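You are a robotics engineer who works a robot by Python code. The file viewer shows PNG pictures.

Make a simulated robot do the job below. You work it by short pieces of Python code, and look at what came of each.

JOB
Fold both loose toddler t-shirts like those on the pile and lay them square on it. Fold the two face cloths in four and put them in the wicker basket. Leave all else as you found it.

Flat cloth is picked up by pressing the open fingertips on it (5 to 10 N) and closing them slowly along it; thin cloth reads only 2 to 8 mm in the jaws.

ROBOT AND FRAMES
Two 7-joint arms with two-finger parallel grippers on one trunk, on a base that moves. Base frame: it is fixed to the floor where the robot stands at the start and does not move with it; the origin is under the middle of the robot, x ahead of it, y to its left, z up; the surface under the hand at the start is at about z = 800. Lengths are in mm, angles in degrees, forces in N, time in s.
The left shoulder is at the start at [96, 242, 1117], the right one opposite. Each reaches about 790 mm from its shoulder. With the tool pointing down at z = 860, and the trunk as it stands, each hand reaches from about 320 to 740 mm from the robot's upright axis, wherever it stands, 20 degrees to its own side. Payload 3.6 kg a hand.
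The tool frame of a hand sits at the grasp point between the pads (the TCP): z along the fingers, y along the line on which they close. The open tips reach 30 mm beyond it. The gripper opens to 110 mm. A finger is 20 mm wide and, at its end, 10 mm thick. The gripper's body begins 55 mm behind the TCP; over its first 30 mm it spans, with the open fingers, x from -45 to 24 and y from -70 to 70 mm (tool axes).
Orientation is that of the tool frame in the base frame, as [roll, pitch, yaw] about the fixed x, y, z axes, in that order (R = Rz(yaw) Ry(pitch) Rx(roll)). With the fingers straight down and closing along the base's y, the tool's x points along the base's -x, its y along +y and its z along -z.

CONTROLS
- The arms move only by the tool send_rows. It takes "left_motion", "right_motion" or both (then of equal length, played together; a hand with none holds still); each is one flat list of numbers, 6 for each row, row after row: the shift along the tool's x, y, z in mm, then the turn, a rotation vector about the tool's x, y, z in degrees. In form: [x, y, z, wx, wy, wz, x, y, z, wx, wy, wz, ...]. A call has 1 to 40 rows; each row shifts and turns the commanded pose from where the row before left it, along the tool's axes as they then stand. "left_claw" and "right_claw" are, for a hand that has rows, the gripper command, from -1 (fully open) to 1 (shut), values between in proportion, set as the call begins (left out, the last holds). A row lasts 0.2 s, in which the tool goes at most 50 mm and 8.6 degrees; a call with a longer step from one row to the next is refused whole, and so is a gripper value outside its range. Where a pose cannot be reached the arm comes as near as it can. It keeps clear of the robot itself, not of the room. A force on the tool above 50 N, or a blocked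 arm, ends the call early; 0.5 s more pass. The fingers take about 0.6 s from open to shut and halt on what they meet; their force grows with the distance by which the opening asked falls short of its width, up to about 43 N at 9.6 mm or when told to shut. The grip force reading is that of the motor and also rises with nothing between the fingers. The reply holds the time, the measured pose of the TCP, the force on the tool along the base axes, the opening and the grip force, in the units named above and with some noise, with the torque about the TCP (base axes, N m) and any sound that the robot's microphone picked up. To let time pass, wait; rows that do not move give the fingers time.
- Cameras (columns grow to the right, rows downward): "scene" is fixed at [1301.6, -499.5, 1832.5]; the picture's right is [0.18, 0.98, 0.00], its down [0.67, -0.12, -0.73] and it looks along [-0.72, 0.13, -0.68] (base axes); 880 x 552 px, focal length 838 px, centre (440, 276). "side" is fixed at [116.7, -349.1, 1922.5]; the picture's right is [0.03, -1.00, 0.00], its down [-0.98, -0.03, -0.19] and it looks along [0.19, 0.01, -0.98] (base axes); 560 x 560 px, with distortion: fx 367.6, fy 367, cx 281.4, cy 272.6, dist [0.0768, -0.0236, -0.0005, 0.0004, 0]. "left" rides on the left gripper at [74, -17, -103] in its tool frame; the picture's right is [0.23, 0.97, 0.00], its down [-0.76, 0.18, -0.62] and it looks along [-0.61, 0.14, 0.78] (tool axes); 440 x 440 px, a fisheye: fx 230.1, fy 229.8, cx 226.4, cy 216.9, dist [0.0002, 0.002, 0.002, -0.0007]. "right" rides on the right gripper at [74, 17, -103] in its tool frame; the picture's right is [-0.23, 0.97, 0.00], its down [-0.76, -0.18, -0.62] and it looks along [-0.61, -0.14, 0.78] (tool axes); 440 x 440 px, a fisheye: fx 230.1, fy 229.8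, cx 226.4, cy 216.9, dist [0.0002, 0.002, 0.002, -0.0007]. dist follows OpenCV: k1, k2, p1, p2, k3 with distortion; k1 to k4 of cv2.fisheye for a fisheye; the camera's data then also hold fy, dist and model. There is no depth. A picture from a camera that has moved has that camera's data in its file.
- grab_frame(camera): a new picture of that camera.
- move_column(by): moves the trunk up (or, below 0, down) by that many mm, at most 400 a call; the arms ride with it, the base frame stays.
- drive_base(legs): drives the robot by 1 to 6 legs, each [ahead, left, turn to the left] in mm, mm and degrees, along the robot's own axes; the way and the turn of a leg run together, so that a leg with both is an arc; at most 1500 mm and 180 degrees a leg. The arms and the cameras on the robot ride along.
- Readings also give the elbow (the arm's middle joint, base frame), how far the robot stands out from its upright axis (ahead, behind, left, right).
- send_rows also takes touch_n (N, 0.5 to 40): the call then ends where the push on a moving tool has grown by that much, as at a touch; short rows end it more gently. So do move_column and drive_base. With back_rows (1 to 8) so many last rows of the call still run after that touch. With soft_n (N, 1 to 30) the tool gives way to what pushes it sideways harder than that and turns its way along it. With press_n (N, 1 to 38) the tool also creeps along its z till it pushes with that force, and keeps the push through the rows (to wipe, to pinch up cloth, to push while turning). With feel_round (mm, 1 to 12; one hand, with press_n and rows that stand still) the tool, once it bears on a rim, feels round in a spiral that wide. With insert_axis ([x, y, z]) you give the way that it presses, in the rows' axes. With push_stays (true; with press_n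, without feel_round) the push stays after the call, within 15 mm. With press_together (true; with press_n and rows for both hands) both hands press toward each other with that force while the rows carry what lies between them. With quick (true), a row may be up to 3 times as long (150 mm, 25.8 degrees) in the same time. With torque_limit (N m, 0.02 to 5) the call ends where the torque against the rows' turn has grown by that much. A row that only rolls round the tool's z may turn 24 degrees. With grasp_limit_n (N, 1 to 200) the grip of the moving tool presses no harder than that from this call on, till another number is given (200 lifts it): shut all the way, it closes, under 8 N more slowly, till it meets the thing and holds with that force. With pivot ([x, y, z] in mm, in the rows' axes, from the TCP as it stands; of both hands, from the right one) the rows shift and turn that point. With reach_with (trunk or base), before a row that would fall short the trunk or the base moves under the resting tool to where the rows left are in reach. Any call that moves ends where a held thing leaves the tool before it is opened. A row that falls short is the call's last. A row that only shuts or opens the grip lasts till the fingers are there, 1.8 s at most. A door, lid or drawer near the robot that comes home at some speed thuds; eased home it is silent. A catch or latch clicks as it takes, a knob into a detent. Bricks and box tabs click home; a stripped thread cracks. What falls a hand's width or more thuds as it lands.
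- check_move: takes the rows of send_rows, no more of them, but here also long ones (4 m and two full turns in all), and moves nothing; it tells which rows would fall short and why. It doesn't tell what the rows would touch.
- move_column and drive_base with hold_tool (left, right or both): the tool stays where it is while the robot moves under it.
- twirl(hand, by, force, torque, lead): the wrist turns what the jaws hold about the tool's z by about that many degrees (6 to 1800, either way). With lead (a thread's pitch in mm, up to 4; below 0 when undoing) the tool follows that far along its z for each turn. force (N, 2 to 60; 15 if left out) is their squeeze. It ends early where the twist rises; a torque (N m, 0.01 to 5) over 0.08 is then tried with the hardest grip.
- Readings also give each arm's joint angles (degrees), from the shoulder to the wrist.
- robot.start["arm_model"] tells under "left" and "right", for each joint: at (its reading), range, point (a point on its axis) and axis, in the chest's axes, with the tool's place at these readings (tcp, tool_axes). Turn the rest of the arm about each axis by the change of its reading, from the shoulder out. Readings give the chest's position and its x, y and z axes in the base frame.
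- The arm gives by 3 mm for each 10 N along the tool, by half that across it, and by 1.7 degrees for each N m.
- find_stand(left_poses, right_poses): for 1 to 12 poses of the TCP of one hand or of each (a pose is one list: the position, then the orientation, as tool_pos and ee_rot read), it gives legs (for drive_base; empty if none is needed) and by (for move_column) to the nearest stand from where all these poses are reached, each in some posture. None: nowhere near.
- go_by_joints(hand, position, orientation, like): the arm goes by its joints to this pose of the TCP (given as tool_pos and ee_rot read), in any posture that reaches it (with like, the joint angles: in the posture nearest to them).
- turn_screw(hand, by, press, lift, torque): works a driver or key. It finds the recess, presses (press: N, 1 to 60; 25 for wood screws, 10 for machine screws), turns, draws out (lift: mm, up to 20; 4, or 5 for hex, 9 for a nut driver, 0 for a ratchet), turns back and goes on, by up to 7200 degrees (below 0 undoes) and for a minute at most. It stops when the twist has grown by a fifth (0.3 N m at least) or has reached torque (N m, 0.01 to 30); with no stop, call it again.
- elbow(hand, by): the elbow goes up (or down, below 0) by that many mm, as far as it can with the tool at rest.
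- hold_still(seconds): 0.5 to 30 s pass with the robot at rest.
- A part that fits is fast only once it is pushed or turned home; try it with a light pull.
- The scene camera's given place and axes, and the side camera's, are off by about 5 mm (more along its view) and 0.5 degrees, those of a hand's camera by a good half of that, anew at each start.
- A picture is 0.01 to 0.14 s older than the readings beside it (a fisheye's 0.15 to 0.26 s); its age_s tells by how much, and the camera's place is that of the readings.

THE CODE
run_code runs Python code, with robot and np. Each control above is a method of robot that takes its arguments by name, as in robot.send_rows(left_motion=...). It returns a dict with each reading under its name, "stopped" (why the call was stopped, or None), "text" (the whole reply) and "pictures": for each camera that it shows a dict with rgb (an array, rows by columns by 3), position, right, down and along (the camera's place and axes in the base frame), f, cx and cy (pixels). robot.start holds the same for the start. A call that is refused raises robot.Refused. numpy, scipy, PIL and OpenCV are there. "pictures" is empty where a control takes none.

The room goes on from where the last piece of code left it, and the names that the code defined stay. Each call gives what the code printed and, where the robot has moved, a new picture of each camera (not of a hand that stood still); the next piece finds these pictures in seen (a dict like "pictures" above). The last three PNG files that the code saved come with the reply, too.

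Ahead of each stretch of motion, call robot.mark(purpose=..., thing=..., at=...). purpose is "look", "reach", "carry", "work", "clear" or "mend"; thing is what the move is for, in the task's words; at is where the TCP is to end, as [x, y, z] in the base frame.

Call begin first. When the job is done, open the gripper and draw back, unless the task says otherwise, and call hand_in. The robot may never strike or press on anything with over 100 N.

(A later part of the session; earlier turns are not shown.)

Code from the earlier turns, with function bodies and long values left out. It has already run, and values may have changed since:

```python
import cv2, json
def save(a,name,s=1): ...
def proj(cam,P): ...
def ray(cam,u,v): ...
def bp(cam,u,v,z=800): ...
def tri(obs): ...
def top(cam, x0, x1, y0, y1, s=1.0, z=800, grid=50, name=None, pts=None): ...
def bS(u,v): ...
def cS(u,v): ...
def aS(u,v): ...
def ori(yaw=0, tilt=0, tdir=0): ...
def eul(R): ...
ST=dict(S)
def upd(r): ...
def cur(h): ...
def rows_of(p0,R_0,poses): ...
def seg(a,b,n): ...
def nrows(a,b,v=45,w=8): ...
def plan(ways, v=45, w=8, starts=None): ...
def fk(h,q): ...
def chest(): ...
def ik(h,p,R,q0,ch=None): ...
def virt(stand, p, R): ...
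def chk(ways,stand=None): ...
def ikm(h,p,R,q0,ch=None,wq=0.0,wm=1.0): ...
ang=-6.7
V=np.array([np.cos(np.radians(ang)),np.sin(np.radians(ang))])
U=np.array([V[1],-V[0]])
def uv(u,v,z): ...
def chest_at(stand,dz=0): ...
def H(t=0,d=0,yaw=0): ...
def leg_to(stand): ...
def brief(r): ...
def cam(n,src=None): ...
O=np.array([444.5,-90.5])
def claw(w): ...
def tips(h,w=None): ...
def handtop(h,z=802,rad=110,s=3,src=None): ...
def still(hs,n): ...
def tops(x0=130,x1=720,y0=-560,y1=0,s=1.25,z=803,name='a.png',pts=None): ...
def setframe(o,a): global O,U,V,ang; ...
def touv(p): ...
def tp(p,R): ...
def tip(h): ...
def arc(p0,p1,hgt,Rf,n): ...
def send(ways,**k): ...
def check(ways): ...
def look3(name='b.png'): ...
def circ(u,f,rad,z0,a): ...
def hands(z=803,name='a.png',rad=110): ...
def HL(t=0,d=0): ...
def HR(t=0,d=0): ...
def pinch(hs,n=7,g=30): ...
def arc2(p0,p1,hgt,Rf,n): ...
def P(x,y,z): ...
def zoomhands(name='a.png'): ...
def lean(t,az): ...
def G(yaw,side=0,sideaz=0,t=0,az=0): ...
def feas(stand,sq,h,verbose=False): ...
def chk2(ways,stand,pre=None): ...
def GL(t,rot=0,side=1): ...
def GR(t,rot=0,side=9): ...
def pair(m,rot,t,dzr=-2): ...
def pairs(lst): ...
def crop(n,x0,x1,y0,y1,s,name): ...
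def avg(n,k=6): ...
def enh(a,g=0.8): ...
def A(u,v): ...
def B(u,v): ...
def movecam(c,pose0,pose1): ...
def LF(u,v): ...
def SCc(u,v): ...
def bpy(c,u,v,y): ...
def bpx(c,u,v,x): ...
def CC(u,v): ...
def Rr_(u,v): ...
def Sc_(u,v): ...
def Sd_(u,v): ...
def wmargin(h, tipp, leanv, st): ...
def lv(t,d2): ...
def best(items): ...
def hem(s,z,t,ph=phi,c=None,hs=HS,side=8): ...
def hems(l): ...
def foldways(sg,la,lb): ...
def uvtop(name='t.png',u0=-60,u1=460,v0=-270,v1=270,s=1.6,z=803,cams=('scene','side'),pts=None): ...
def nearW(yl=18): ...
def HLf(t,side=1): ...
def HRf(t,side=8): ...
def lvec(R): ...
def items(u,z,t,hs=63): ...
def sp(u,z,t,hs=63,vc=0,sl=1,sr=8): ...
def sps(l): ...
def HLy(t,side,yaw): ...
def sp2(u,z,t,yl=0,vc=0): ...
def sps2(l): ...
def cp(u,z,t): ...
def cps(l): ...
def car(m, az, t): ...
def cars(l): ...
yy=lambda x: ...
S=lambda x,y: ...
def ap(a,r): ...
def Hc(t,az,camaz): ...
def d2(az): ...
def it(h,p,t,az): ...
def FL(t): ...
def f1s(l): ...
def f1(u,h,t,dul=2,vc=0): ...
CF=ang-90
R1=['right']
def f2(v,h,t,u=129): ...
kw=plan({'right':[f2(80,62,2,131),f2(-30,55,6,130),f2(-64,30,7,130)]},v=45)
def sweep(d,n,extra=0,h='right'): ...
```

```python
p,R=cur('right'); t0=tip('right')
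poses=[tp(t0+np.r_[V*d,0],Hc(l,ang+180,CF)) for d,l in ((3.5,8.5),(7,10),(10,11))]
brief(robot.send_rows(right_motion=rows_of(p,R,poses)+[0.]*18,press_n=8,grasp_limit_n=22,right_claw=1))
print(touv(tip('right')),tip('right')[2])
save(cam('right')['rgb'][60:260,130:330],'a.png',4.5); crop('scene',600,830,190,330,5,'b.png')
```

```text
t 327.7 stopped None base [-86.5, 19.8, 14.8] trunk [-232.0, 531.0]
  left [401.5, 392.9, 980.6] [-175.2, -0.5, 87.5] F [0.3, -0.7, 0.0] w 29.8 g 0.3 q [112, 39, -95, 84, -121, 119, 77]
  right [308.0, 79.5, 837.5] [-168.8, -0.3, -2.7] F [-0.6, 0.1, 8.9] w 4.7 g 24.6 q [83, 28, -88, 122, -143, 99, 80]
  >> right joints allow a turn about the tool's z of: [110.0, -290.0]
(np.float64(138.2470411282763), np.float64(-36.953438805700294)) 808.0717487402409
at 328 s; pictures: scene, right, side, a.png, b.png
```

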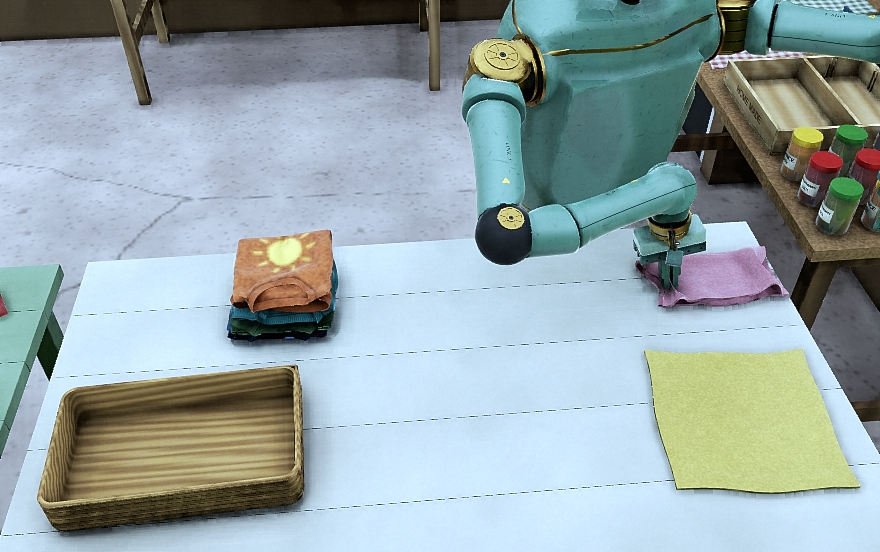

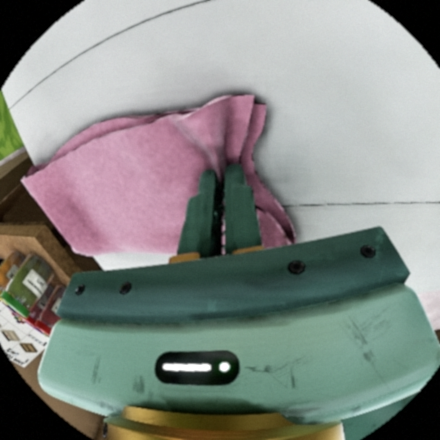

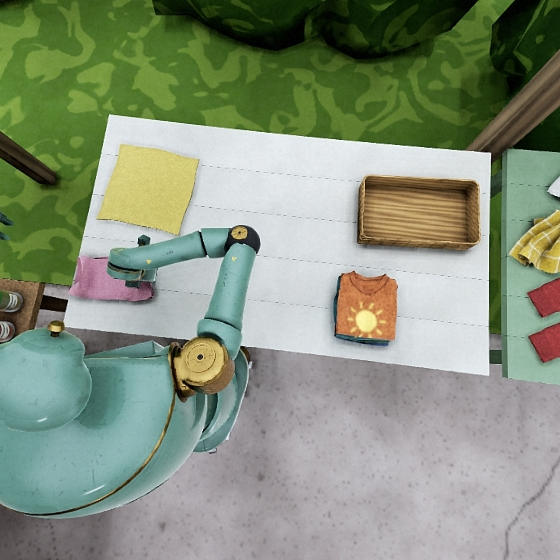

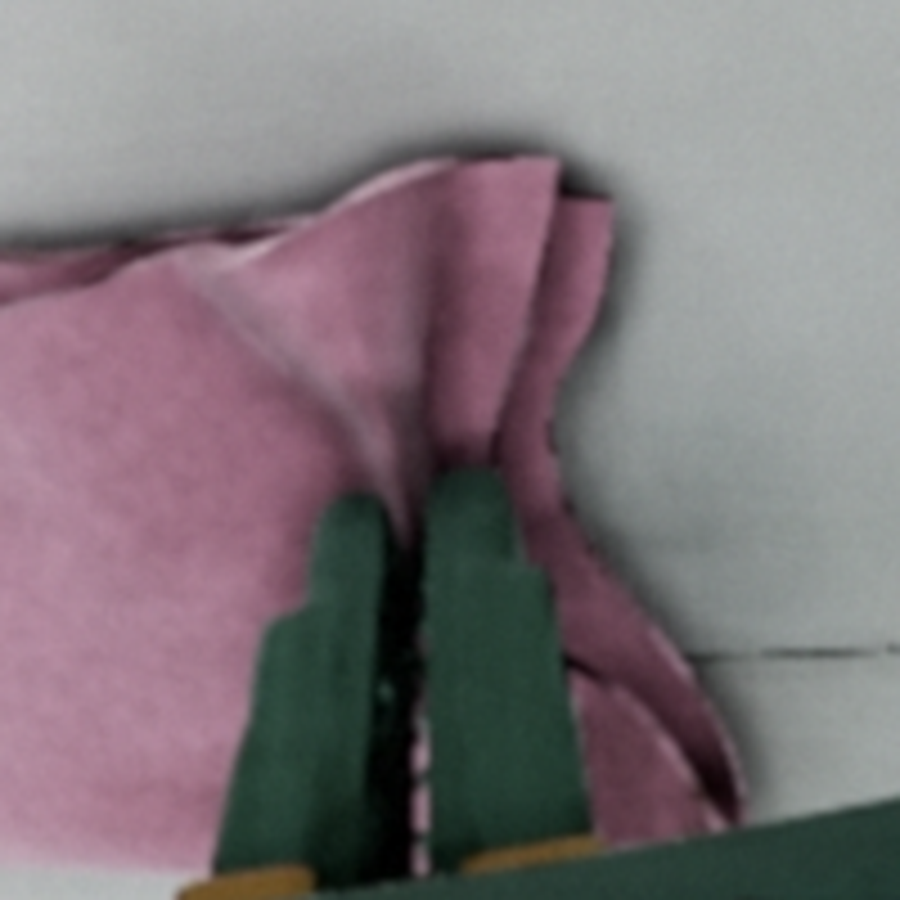

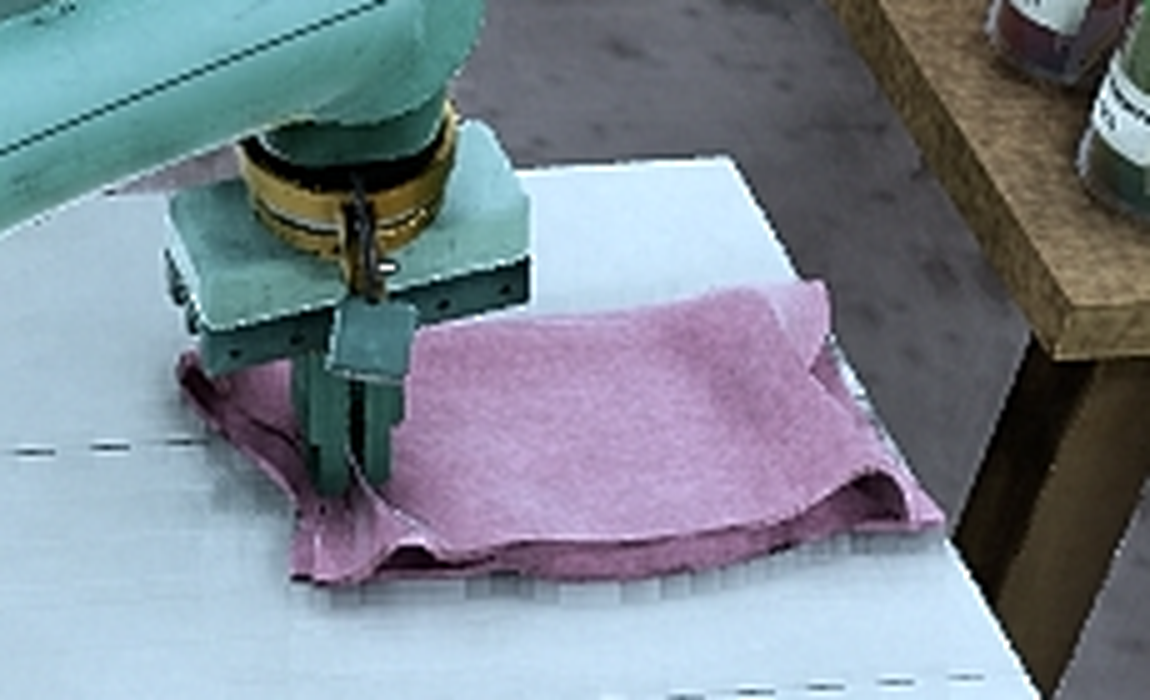

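```python
robot.mark(purpose='work',thing='pink face cloth (second fold)',at=f2(-62,45,6,138)[0].tolist())
send({'right':[f2(-40,16,10,138),f2(-50,30,8,138),f2(-60,42,6,138)]})
save(cam('right')['rgb'][20:280,80:380],'a.png',3.4); crop('scene',600,830,190,330,5,'b.png')
```

```text
t 328.7 stopped None base [-86.5, 19.7, 14.8] trunk [-232.0, 531.0]
  left [401.9, 393.0, 980.4] [-175.2, -0.5, 87.5] F [0.5, -0.5, -0.3] w 29.8 g 0.1 q [112, 39, -95, 84, -121, 119, 77]
  right [306.5, 59.1, 871.6] [-174.0, 0.1, -2.2] F [-0.2, 0.4, 0.0] w 4.3 g 23.4 q [89, 29, -87, 124, -138, 106, 78]
  >> right joints allow a turn about the tool's z of: [110.0, -270.0]
at 329 s; pictures: scene, right, side, a.png, b.png
```

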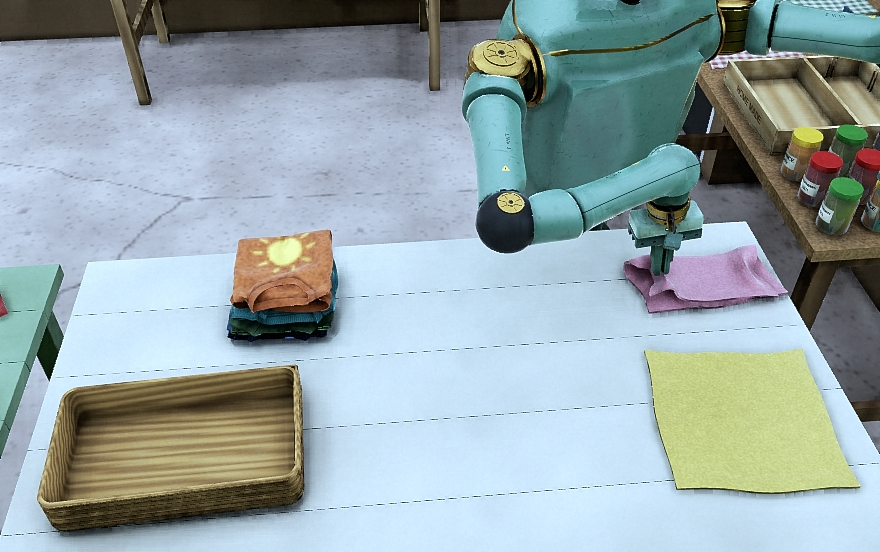

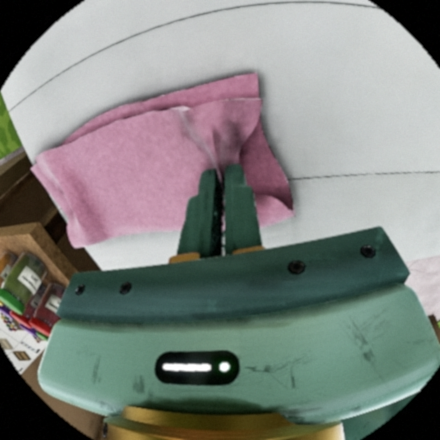

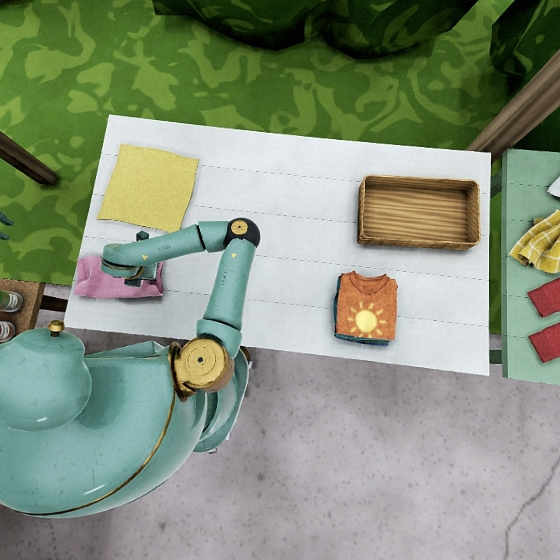

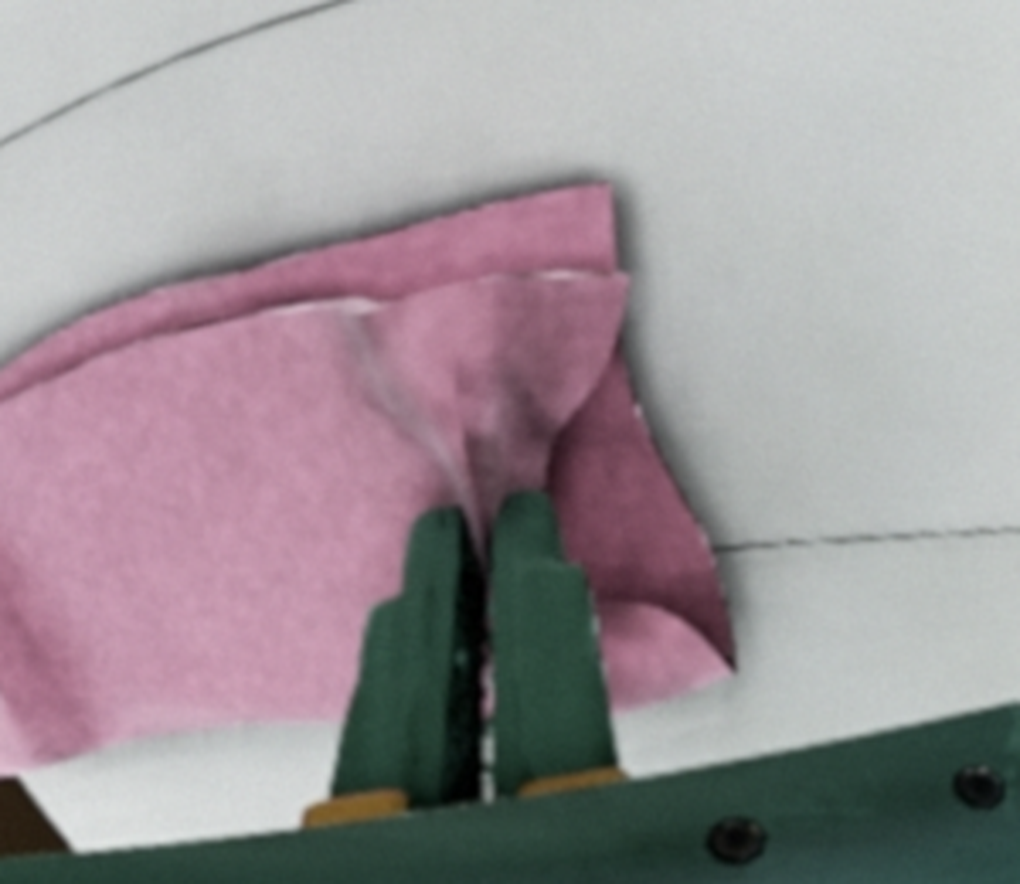

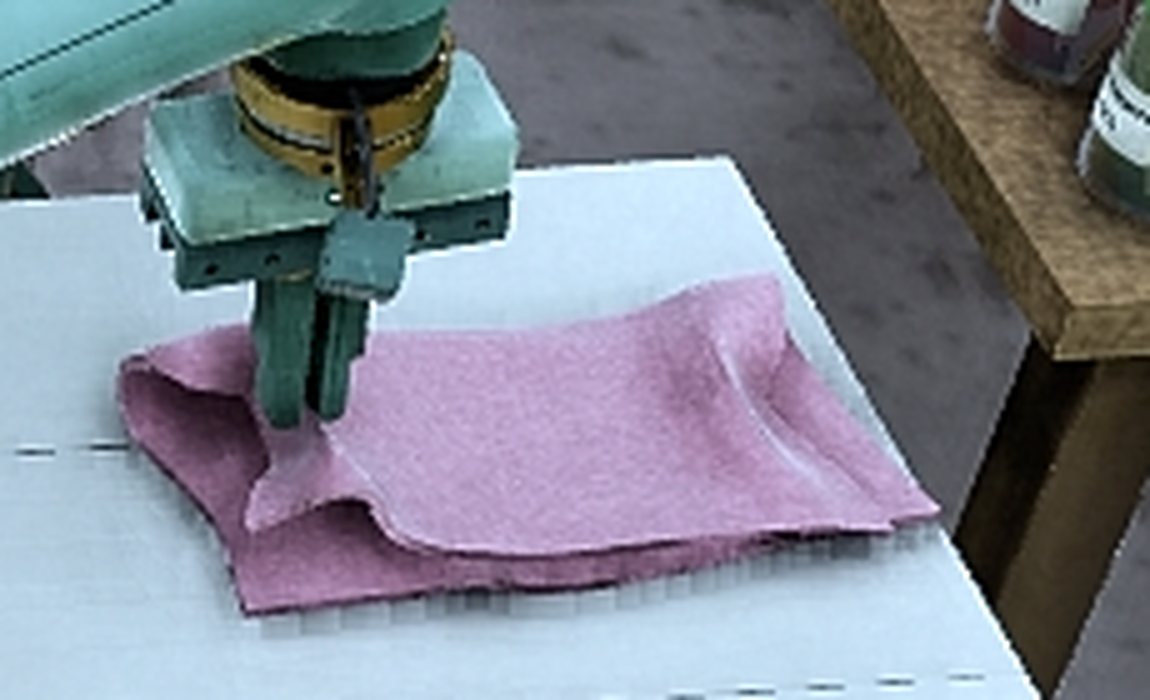

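```python
uvtop('b.png',0,260,-170,190,2.6,806); uvtop('t.png',40,230,-130,180,3,805,cams=('right',),pts=tips('right')); print(touv(tip('right')),tip('right')[2])
```

```text
(np.float64(137.43576905145073), np.float64(-60.091821695903654)) 841.7643885812444
at 329 s; pictures: b.png, t.png
```

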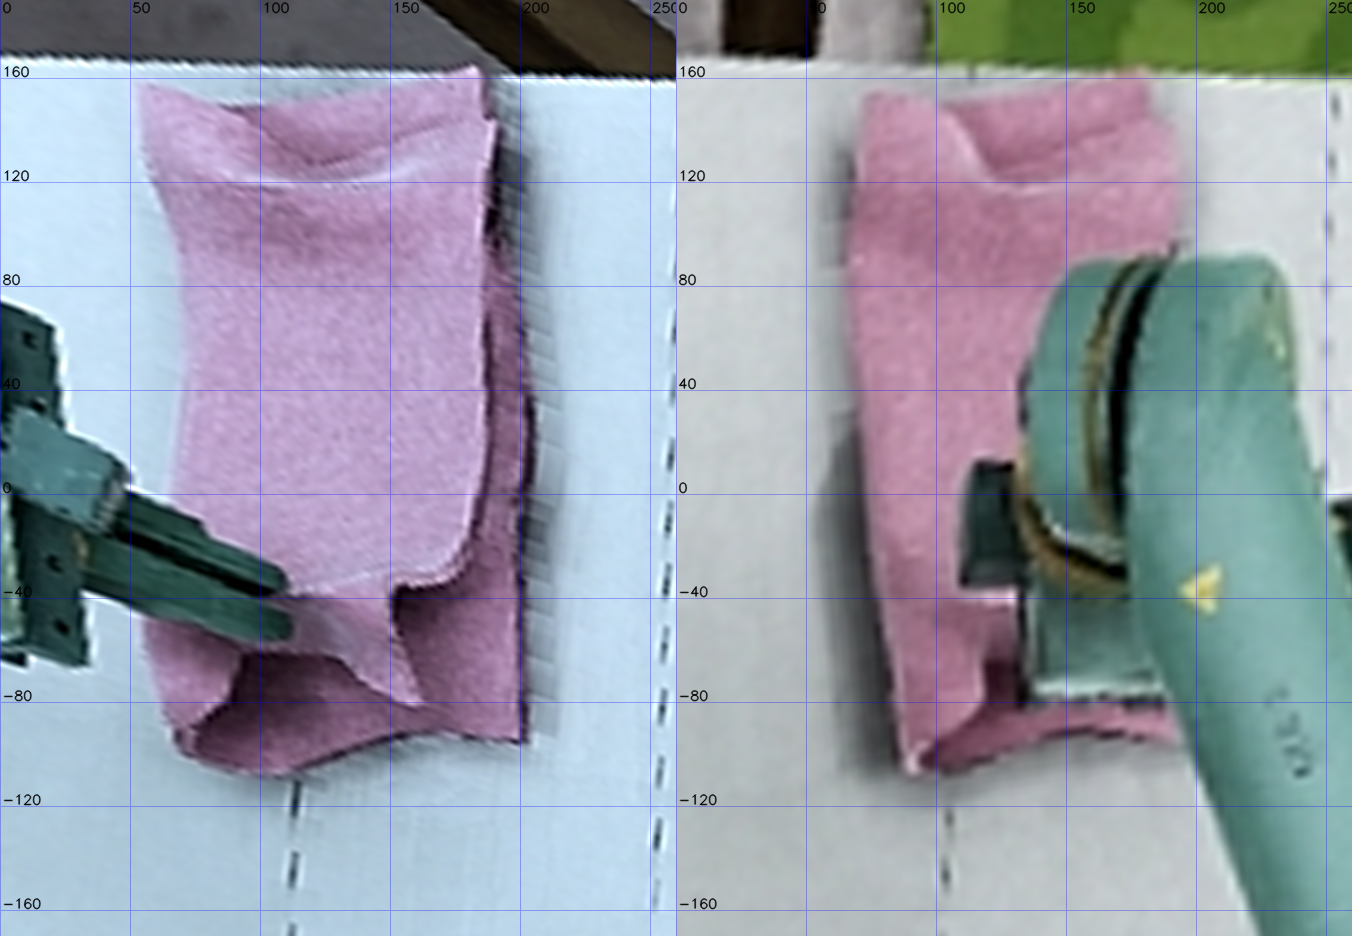

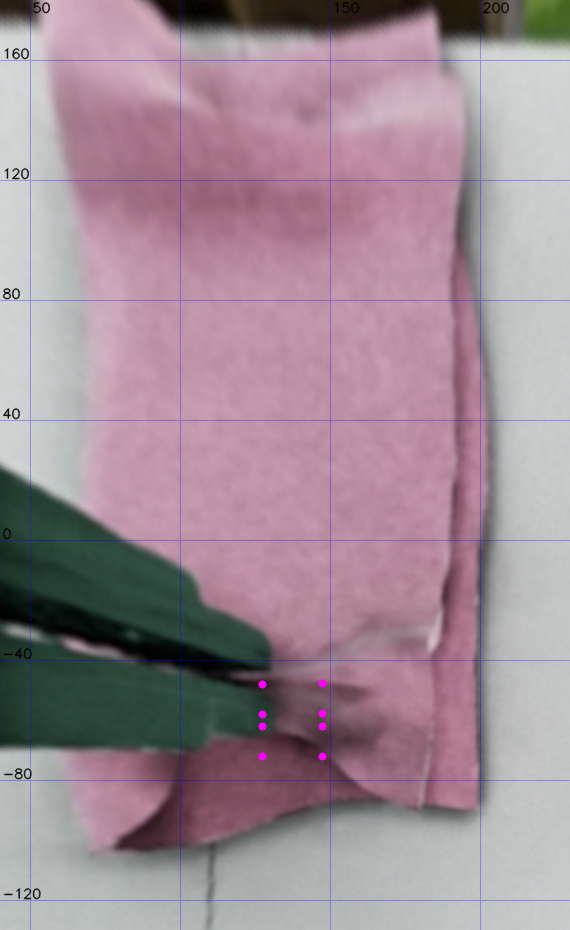

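```python
robot.mark(purpose='mend',thing='pink face cloth (second fold, by a wide pinch at its middle)',at=f2(30,6,0,134)[0].tolist())
send({'right':[f2(-60,39,6,138),f2(-60,41,6,138),f2(-57,54,5,138),f2(-30,64,3,137),f2(5,60,1,136),f2(26,46,0,135)]},right_claw=claw(96))
uvtop('b.png',0,260,-170,190,2.6,806); uvtop('t.png',40,230,-130,180,3,807,cams=('right',),pts=tips('right')); crop('scene',600,830,190,330,5,'a.png')
```

```text
t 330.5 stopped None base [-86.5, 19.7, 14.8] trunk [-232.0, 531.0]
  left [402.0, 392.7, 980.4] [-175.2, -0.5, 87.5] F [0.3, -0.3, 0.0] w 29.8 g 0.1 q [112, 39, -95, 84, -121, 119, 77]
  right [309.1, 148.0, 877.6] [179.9, 0.3, -2.8] F [-0.4, 0.0, 0.6] w 95.8 g 0.2 q [94, 9, -90, 104, -134, 111, 76]
  >> right joints allow a turn about the tool's z of: [110.0, -260.0]
at 330 s; pictures: scene, right, side, b.png, t.png, a.png
```

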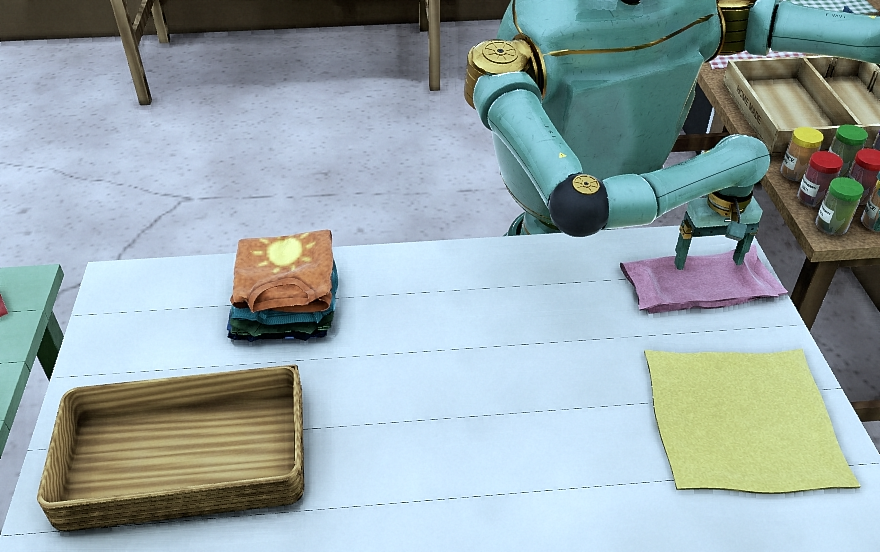

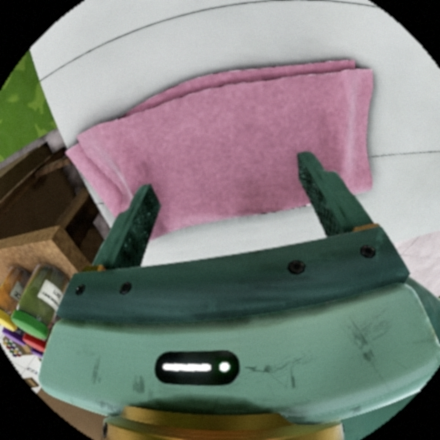

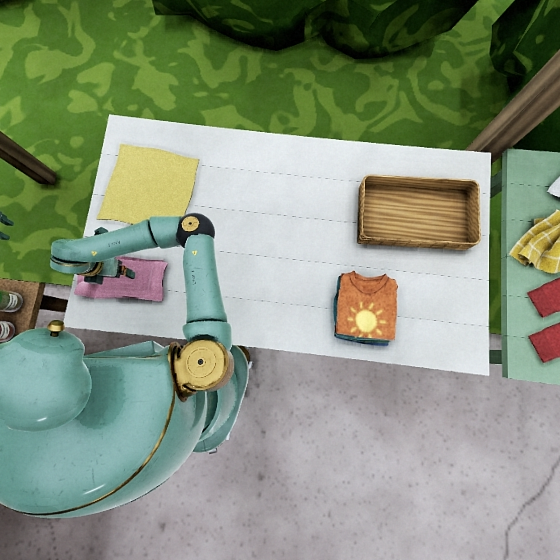

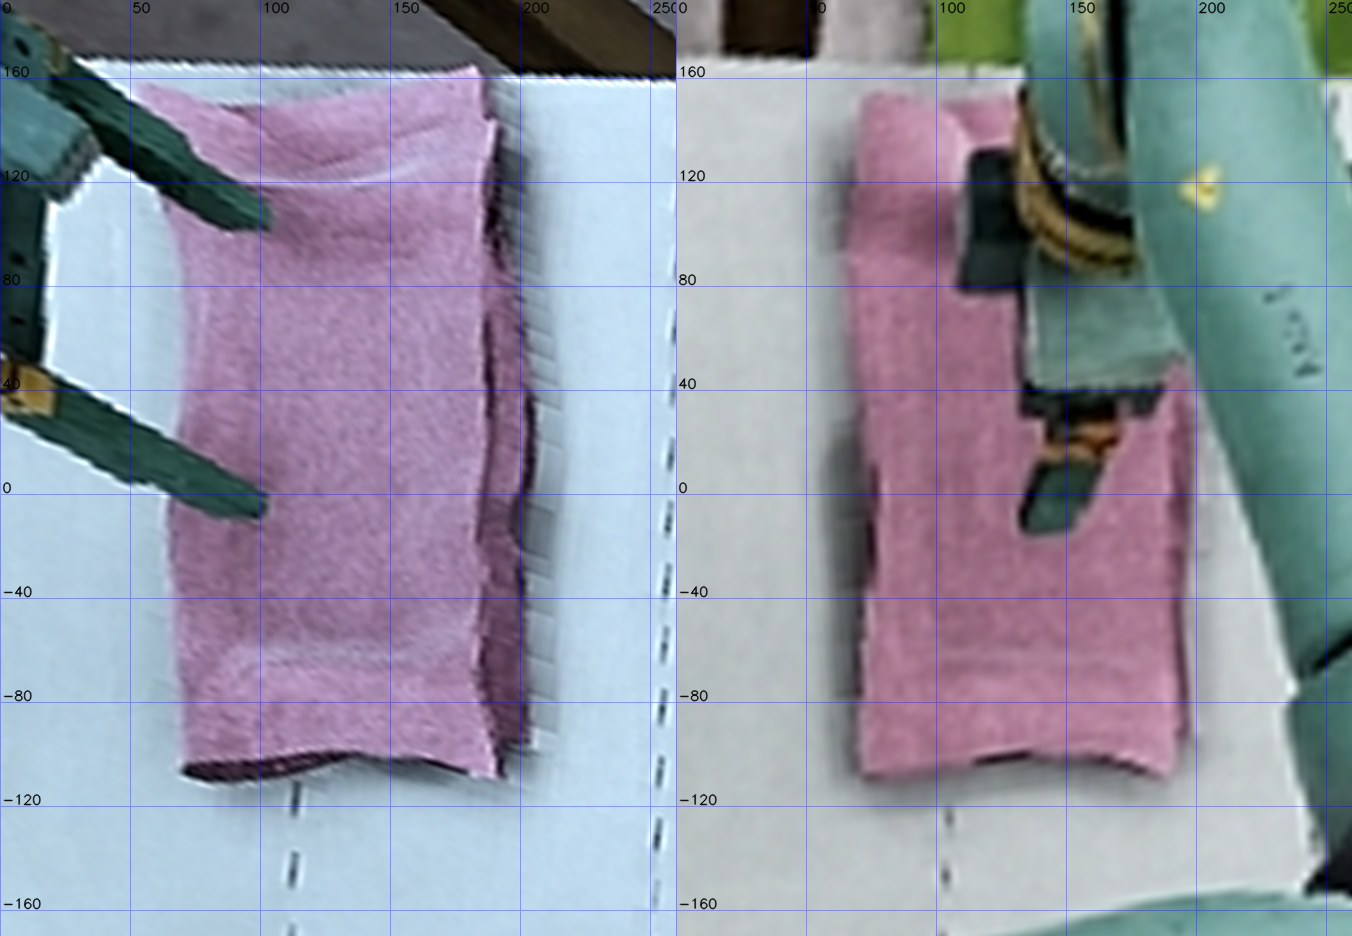

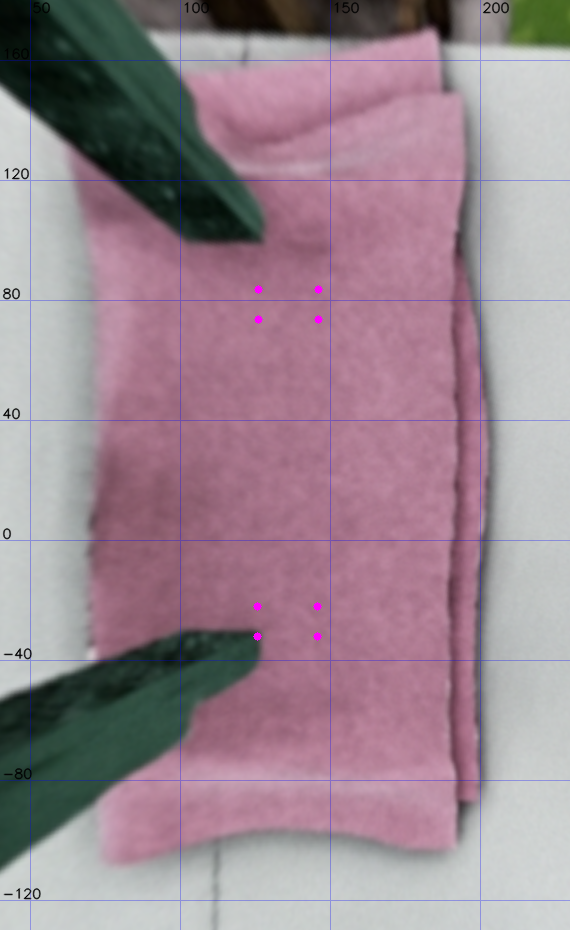

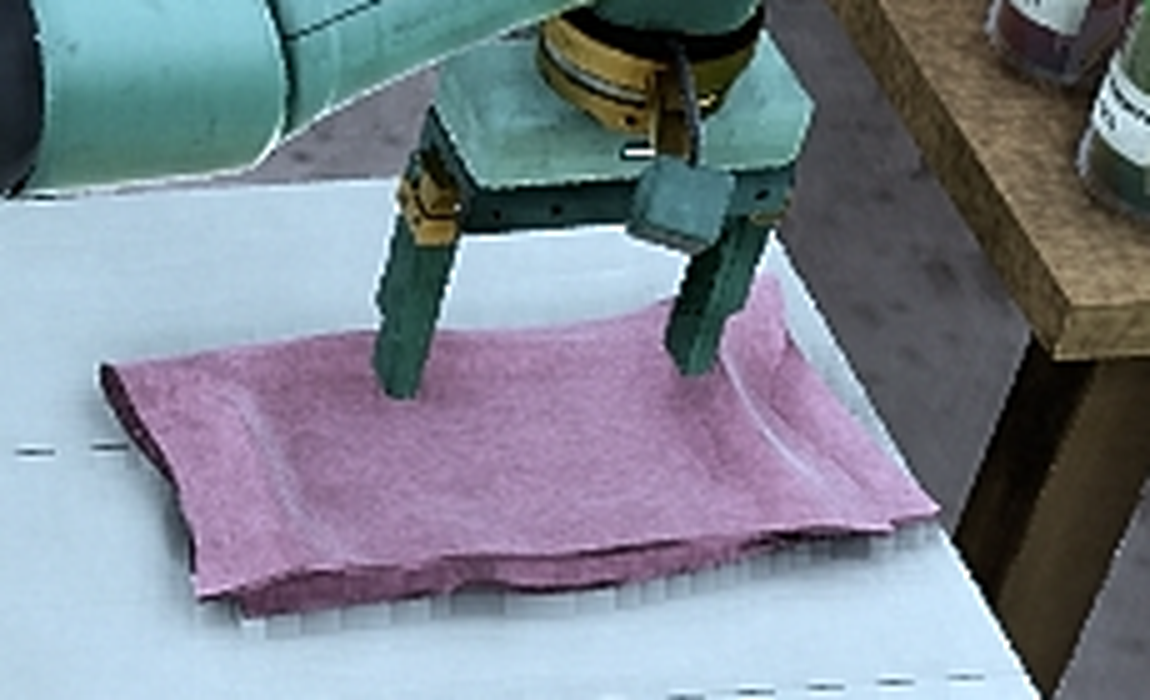

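```python
print(cur('right'), tip('right'))
for c in ['scene','side','right']:
    r=robot.grab_frame(camera=c)
    from PIL import Image
    Image.fromarray(r['pictures'][c]['rgb']).save(f'/tmp/n_{c}.png')
```

```text
(array([309.1, 148. , 877.6]), Rotation.from_matrix(array([[ 0.99879245, -0.04884057, -0.00531496],
                            [-0.0488491 , -0.99880506, -0.00148747],
                            [-0.00523596,  0.0017453 , -0.99998477]]))) [308.94055109 147.95537592 847.60045692]
at 330 s; pictures: n_scene.png, n_side.png, n_right.png
```

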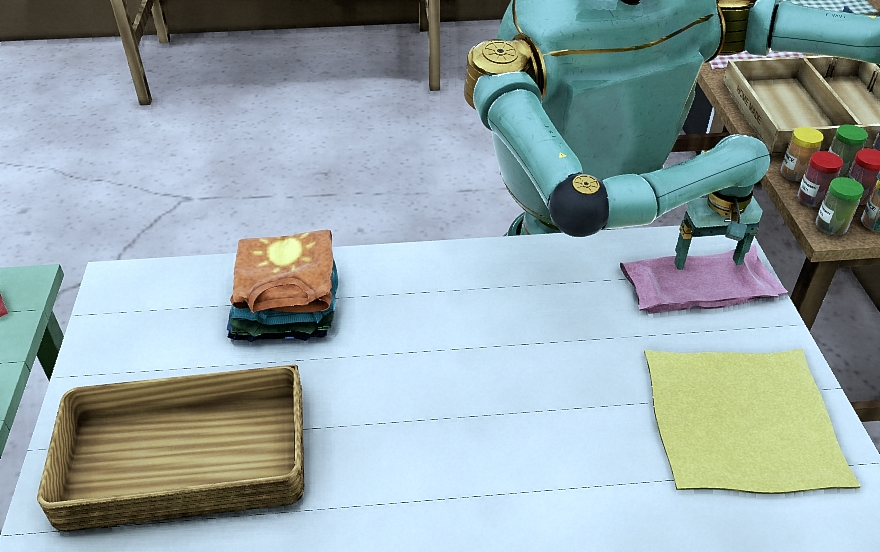

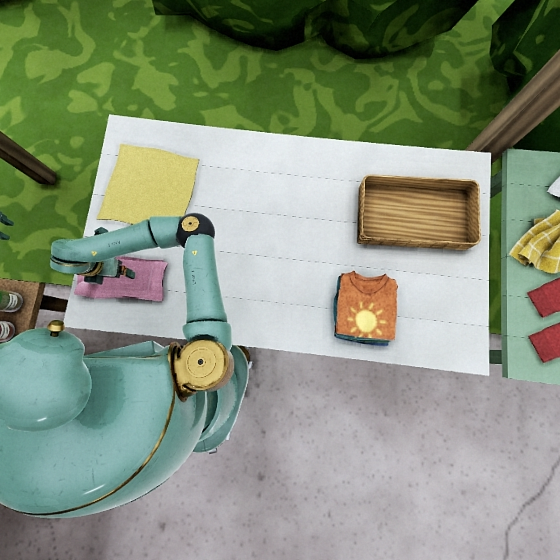

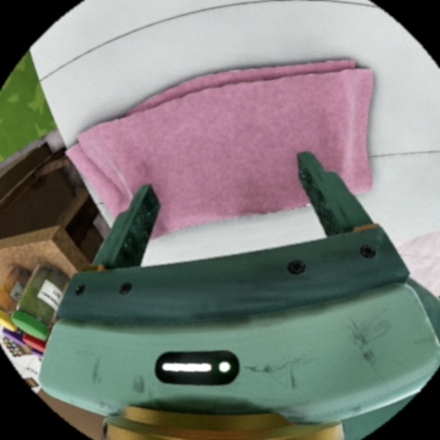

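```python
print({k:ST[k] for k in ST if 'width' in k or 'pos' in k})
print(O,U,V,ang,CF)
uvtop('t.png',20,260,-150,210,2.2,805,cams=('scene','right'))
crop('scene',600,820,220,330,4,'c.png')
```

```text
{'left_tool_pos': [402.0, 392.7, 980.4], 'left_width': 29.8, 'right_tool_pos': [309.1, 148.0, 877.6], 'right_width': 95.8, 'chest position': [-8.2, 37.6, 1119.2]}
[172.  128.5] [ 0.99897057 -0.04536299] [0.04536299 0.99897057] 87.4 -2.5999999999999943
at 330 s; pictures: t.png, c.png
```

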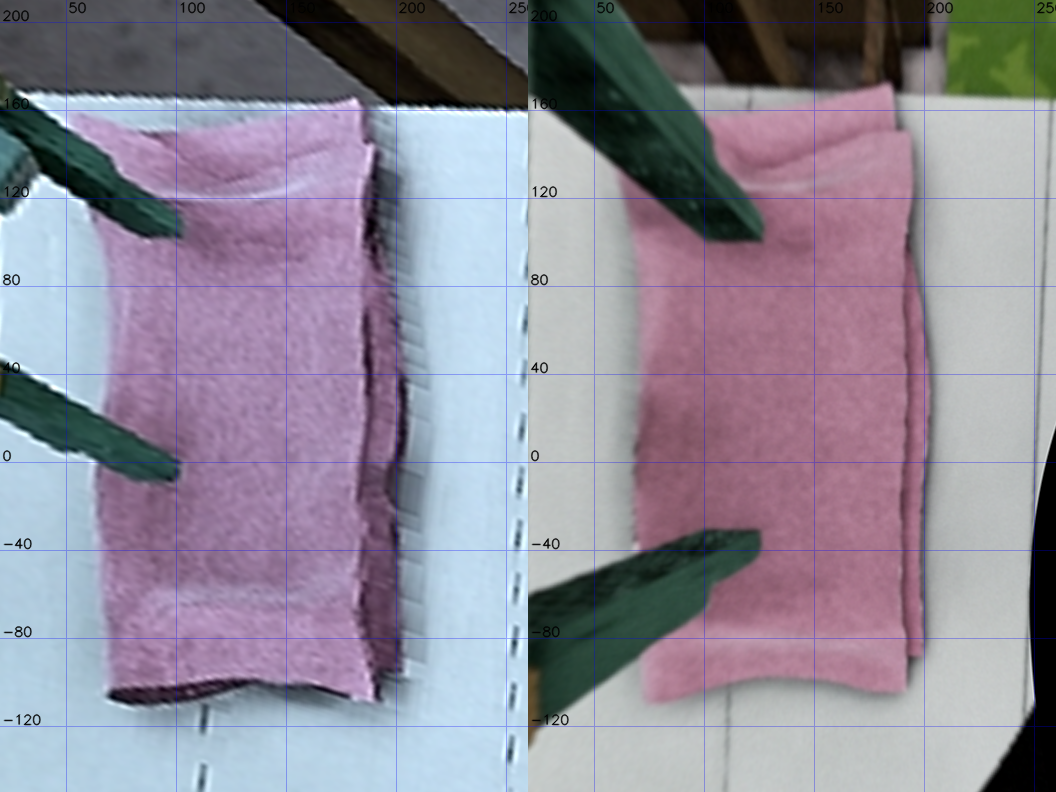

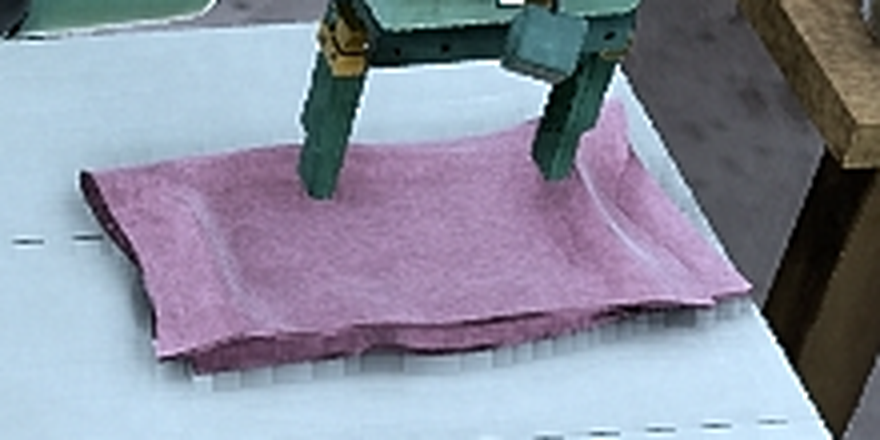

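```python
P=f2(28,7,0,132)
robot.mark(purpose='reach',thing='pink face cloth',at=[float(a) for a in P[0]])
r=brief(robot.send_rows(**plan({'right':[f2(27.5,16,0,133),P]},v=[30,9])))
r=brief(robot.send_rows(**still(R1,2),press_n=9))
r=brief(robot.send_rows(**still(R1,5),press_n=9,grasp_limit_n=7,right_claw=claw(45)))
zoom=lambda n='z.png': save(np.hstack([cv2.resize(cam('right')['rgb'][60:300,100:340],None,fx=2.5,fy=2.5,interpolation=cv2.INTER_CUBIC),cv2.resize(cam('scene')['rgb'][190:340,600:820],None,fx=4,fy=4,interpolation=cv2.INTER_CUBIC)]),n)
zoom()
```

```text
t 331.3 stopped None base [-86.5, 19.7, 14.8] trunk [-232.0, 531.0]
  left [402.0, 392.9, 980.3] [-175.2, -0.5, 87.5] F [0.0, -0.4, 0.1] w 29.8 g 0.0 q [112, 39, -95, 84, -121, 119, 77]
  right [305.1, 151.4, 839.3] [179.9, -0.2, -2.8] F [0.4, 0.1, 1.6] w 95.8 g 0.1 q [90, 9, -92, 102, -138, 108, 78]
  >> right joints allow a turn about the tool's z of: [110.0, -260.0]
t 331.9 stopped None base [-86.5, 19.7, 14.8] trunk [-232.0, 531.0]
  left [401.6, 392.8, 980.5] [-175.2, -0.5, 87.5] F [0.3, -0.4, -0.3] w 29.8 g 0.1 q [112, 39, -95, 84, -121, 119, 77]
  right [305.3, 150.8, 837.6] [-180.0, -0.2, -2.8] F [-0.1, -0.2, 5.0] w 95.8 g 0.0 q [89, 9, -93, 102, -138, 107, 78]
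  >> right joints allow a turn about the tool's z of: [110.0, -260.0]
t 336.7 stopped None base [-86.5, 19.7, 14.8] trunk [-232.0, 531.0]
  left [401.5, 392.8, 980.5] [-175.2, -0.5, 87.5] F [0.0, -0.5, -0.1] w 29.8 g 0.1 q [112, 39, -95, 84, -121, 119, 77]
  right [305.3, 150.6, 836.6] [-179.7, -0.2, -2.5] F [-0.7, 1.0, 9.2] w 44.3 g 1.5 q [89, 9, -93, 102, -138, 107, 78]
  >> right joints allow a turn about the tool's z of: [110.0, -260.0]
at 337 s; pictures: scene, right, side, z.png
```

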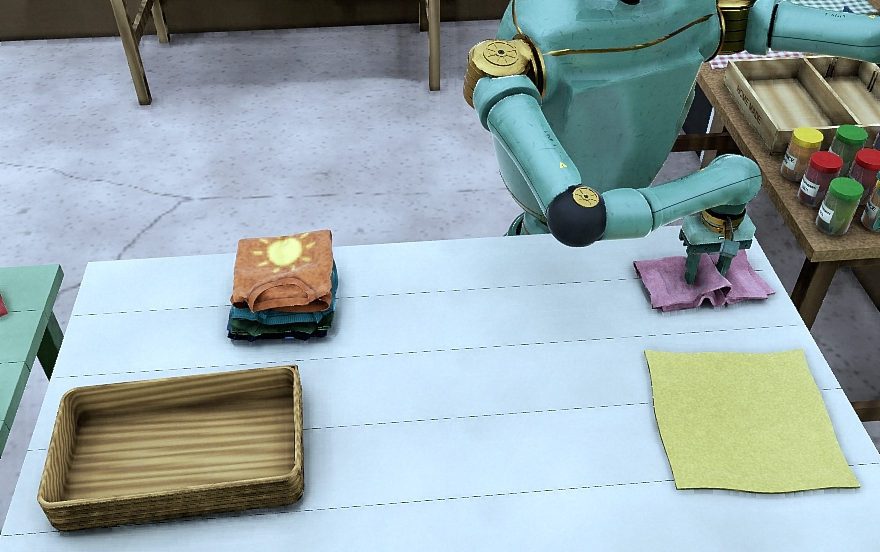

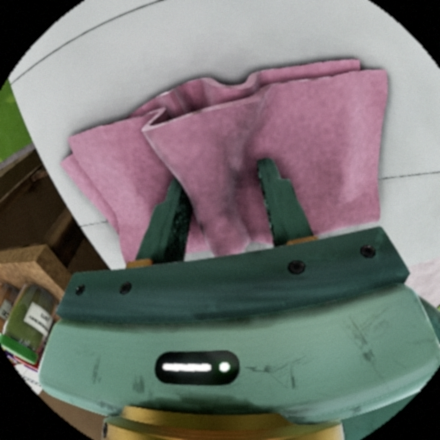

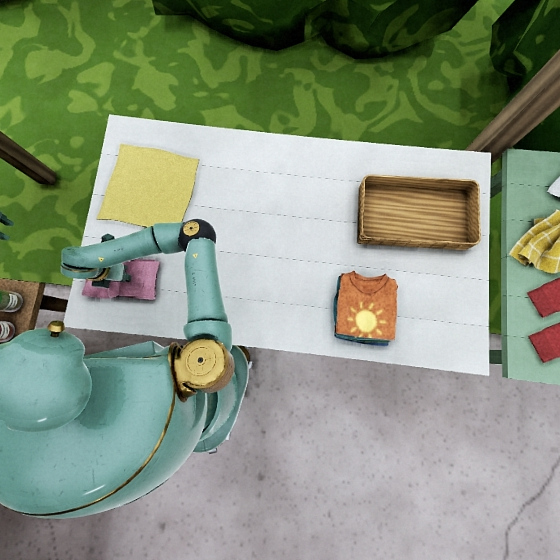

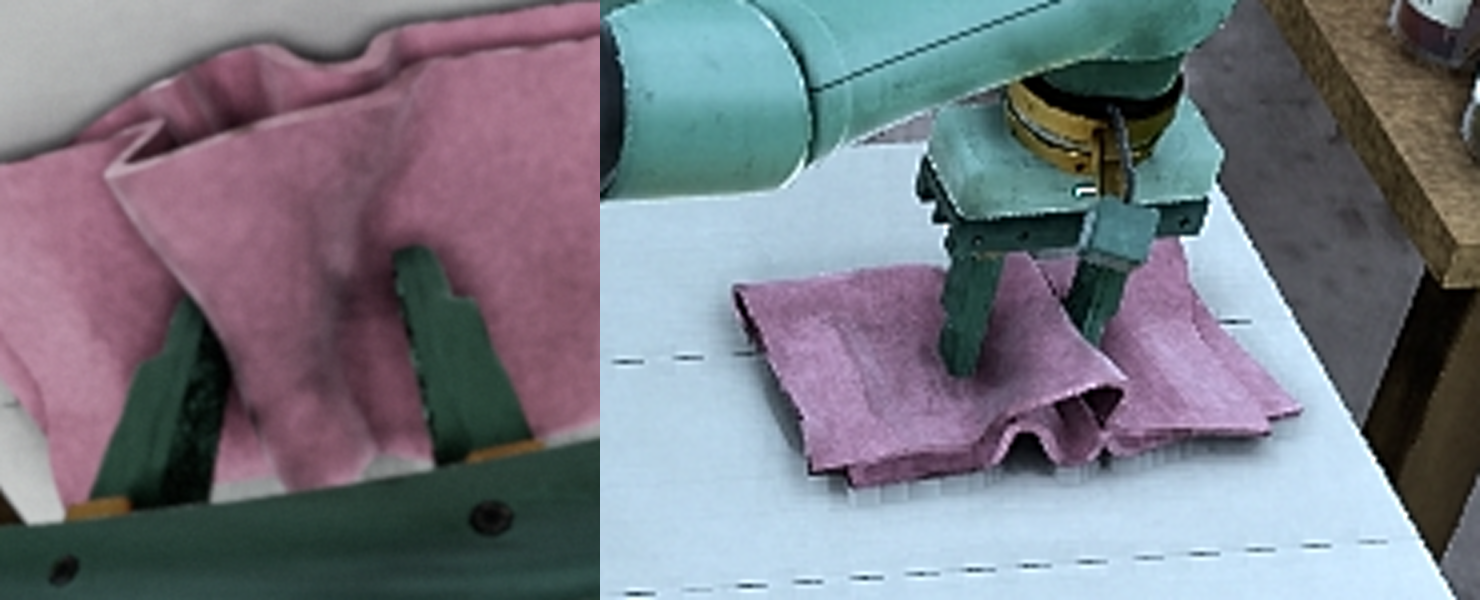

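```python
robot.mark(purpose='work',thing='pink face cloth',at=[float(a) for a in cur('right')[0]])
r=brief(robot.send_rows(**still(R1,5),press_n=9,grasp_limit_n=25,right_claw=1))
zoom()
```

```text
t 339.3 stopped None base [-86.5, 19.7, 14.8] trunk [-232.0, 531.0]
  left [401.5, 392.7, 980.7] [-175.2, -0.5, 87.5] F [0.0, -0.5, -0.2] w 29.8 g 0.0 q [112, 39, -95, 84, -121, 119, 77]
  right [305.3, 150.4, 836.7] [-179.6, 0.0, -2.6] F [-0.8, -1.1, 9.0] w 13.6 g 24.1 q [89, 9, -92, 102, -138, 107, 77]
  >> right joints allow a turn about the tool's z of: [110.0, -260.0]
at 339 s; pictures: scene, right, side, z.png
```

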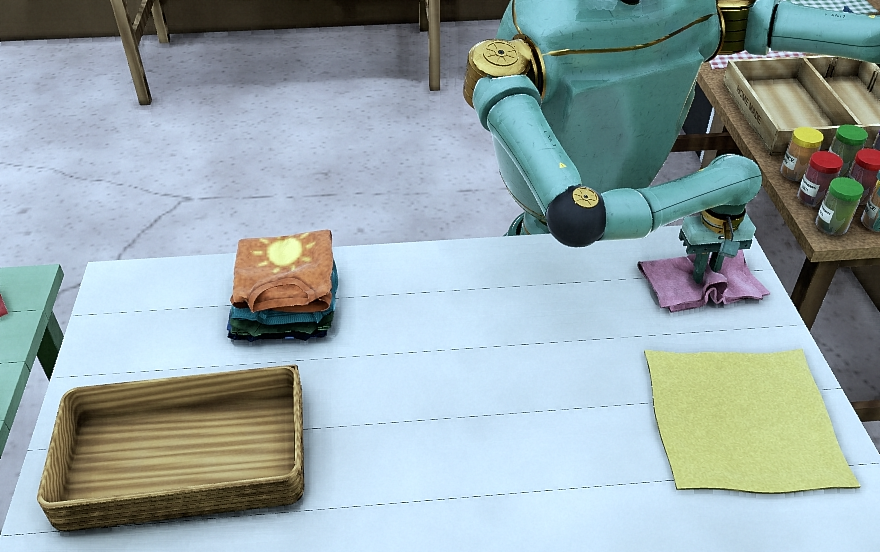

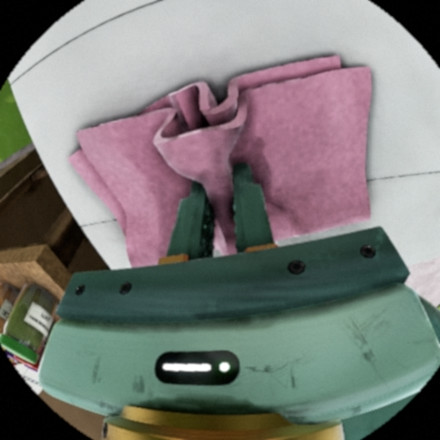

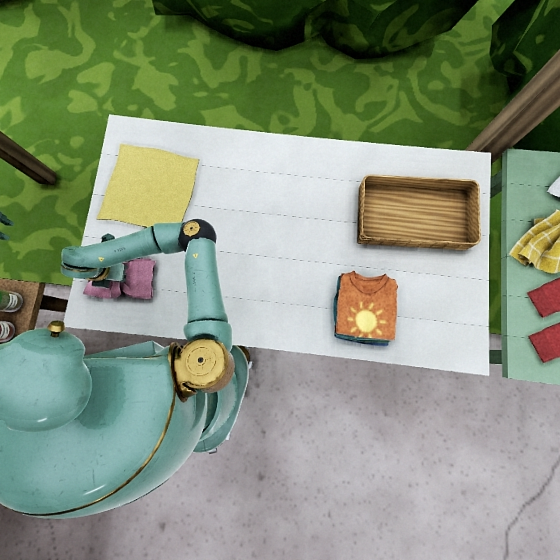

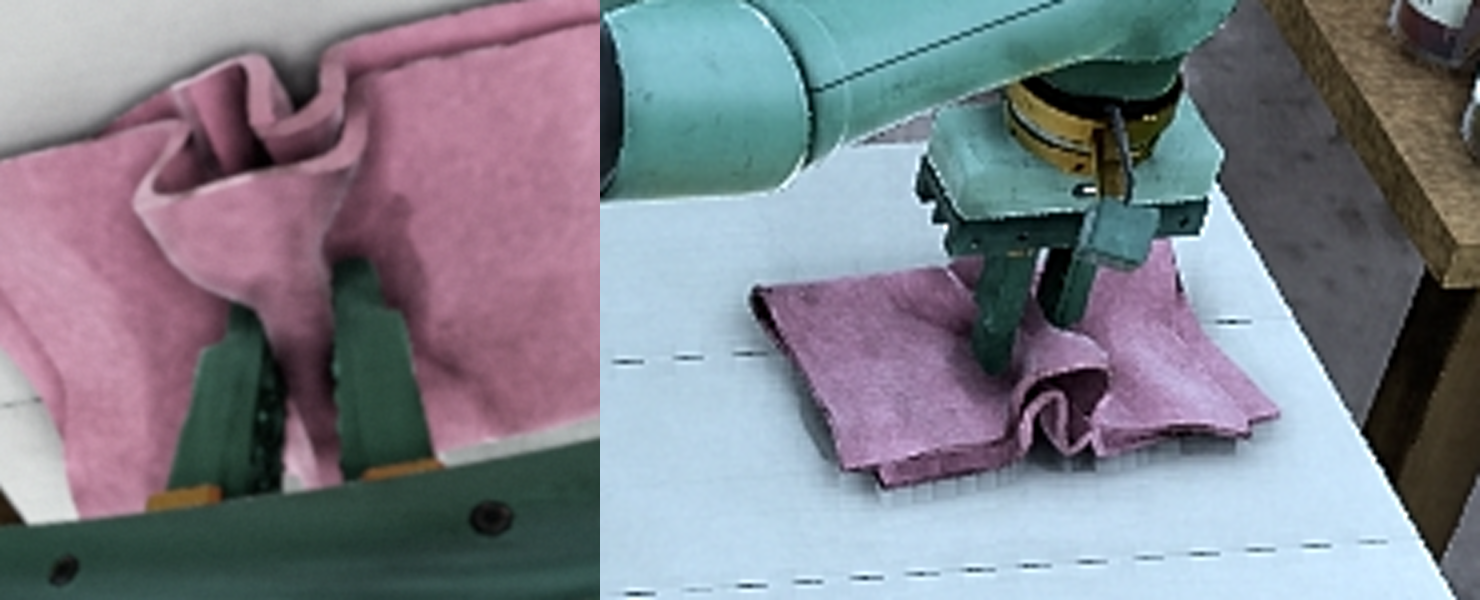

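```python
P=f2(28,125,0,132)
robot.mark(purpose='work',thing='pink face cloth',at=[float(a) for a in P[0]])
r=brief(robot.send_rows(**plan({'right':[f2(28,25,0,132),P]},v=[10,18])))
crop('scene',580,820,130,330,4,'c.png')
```

```text
t 341.5 stopped None base [-86.5, 19.7, 14.8] trunk [-232.0, 531.0]
  left [401.9, 392.9, 980.3] [-175.2, -0.5, 87.5] F [0.0, -0.5, -0.2] w 29.8 g 0.2 q [112, 39, -95, 84, -121, 119, 77]
  right [304.7, 151.5, 954.5] [179.8, -0.4, -2.6] F [-0.3, 0.4, 0.1] w 13.3 g 23.0 q [103, 8, -85, 104, -128, 117, 74]
  >> right joints allow a turn about the tool's z of: [120.0, -250.0]
at 342 s; pictures: scene, right, side, c.png
```

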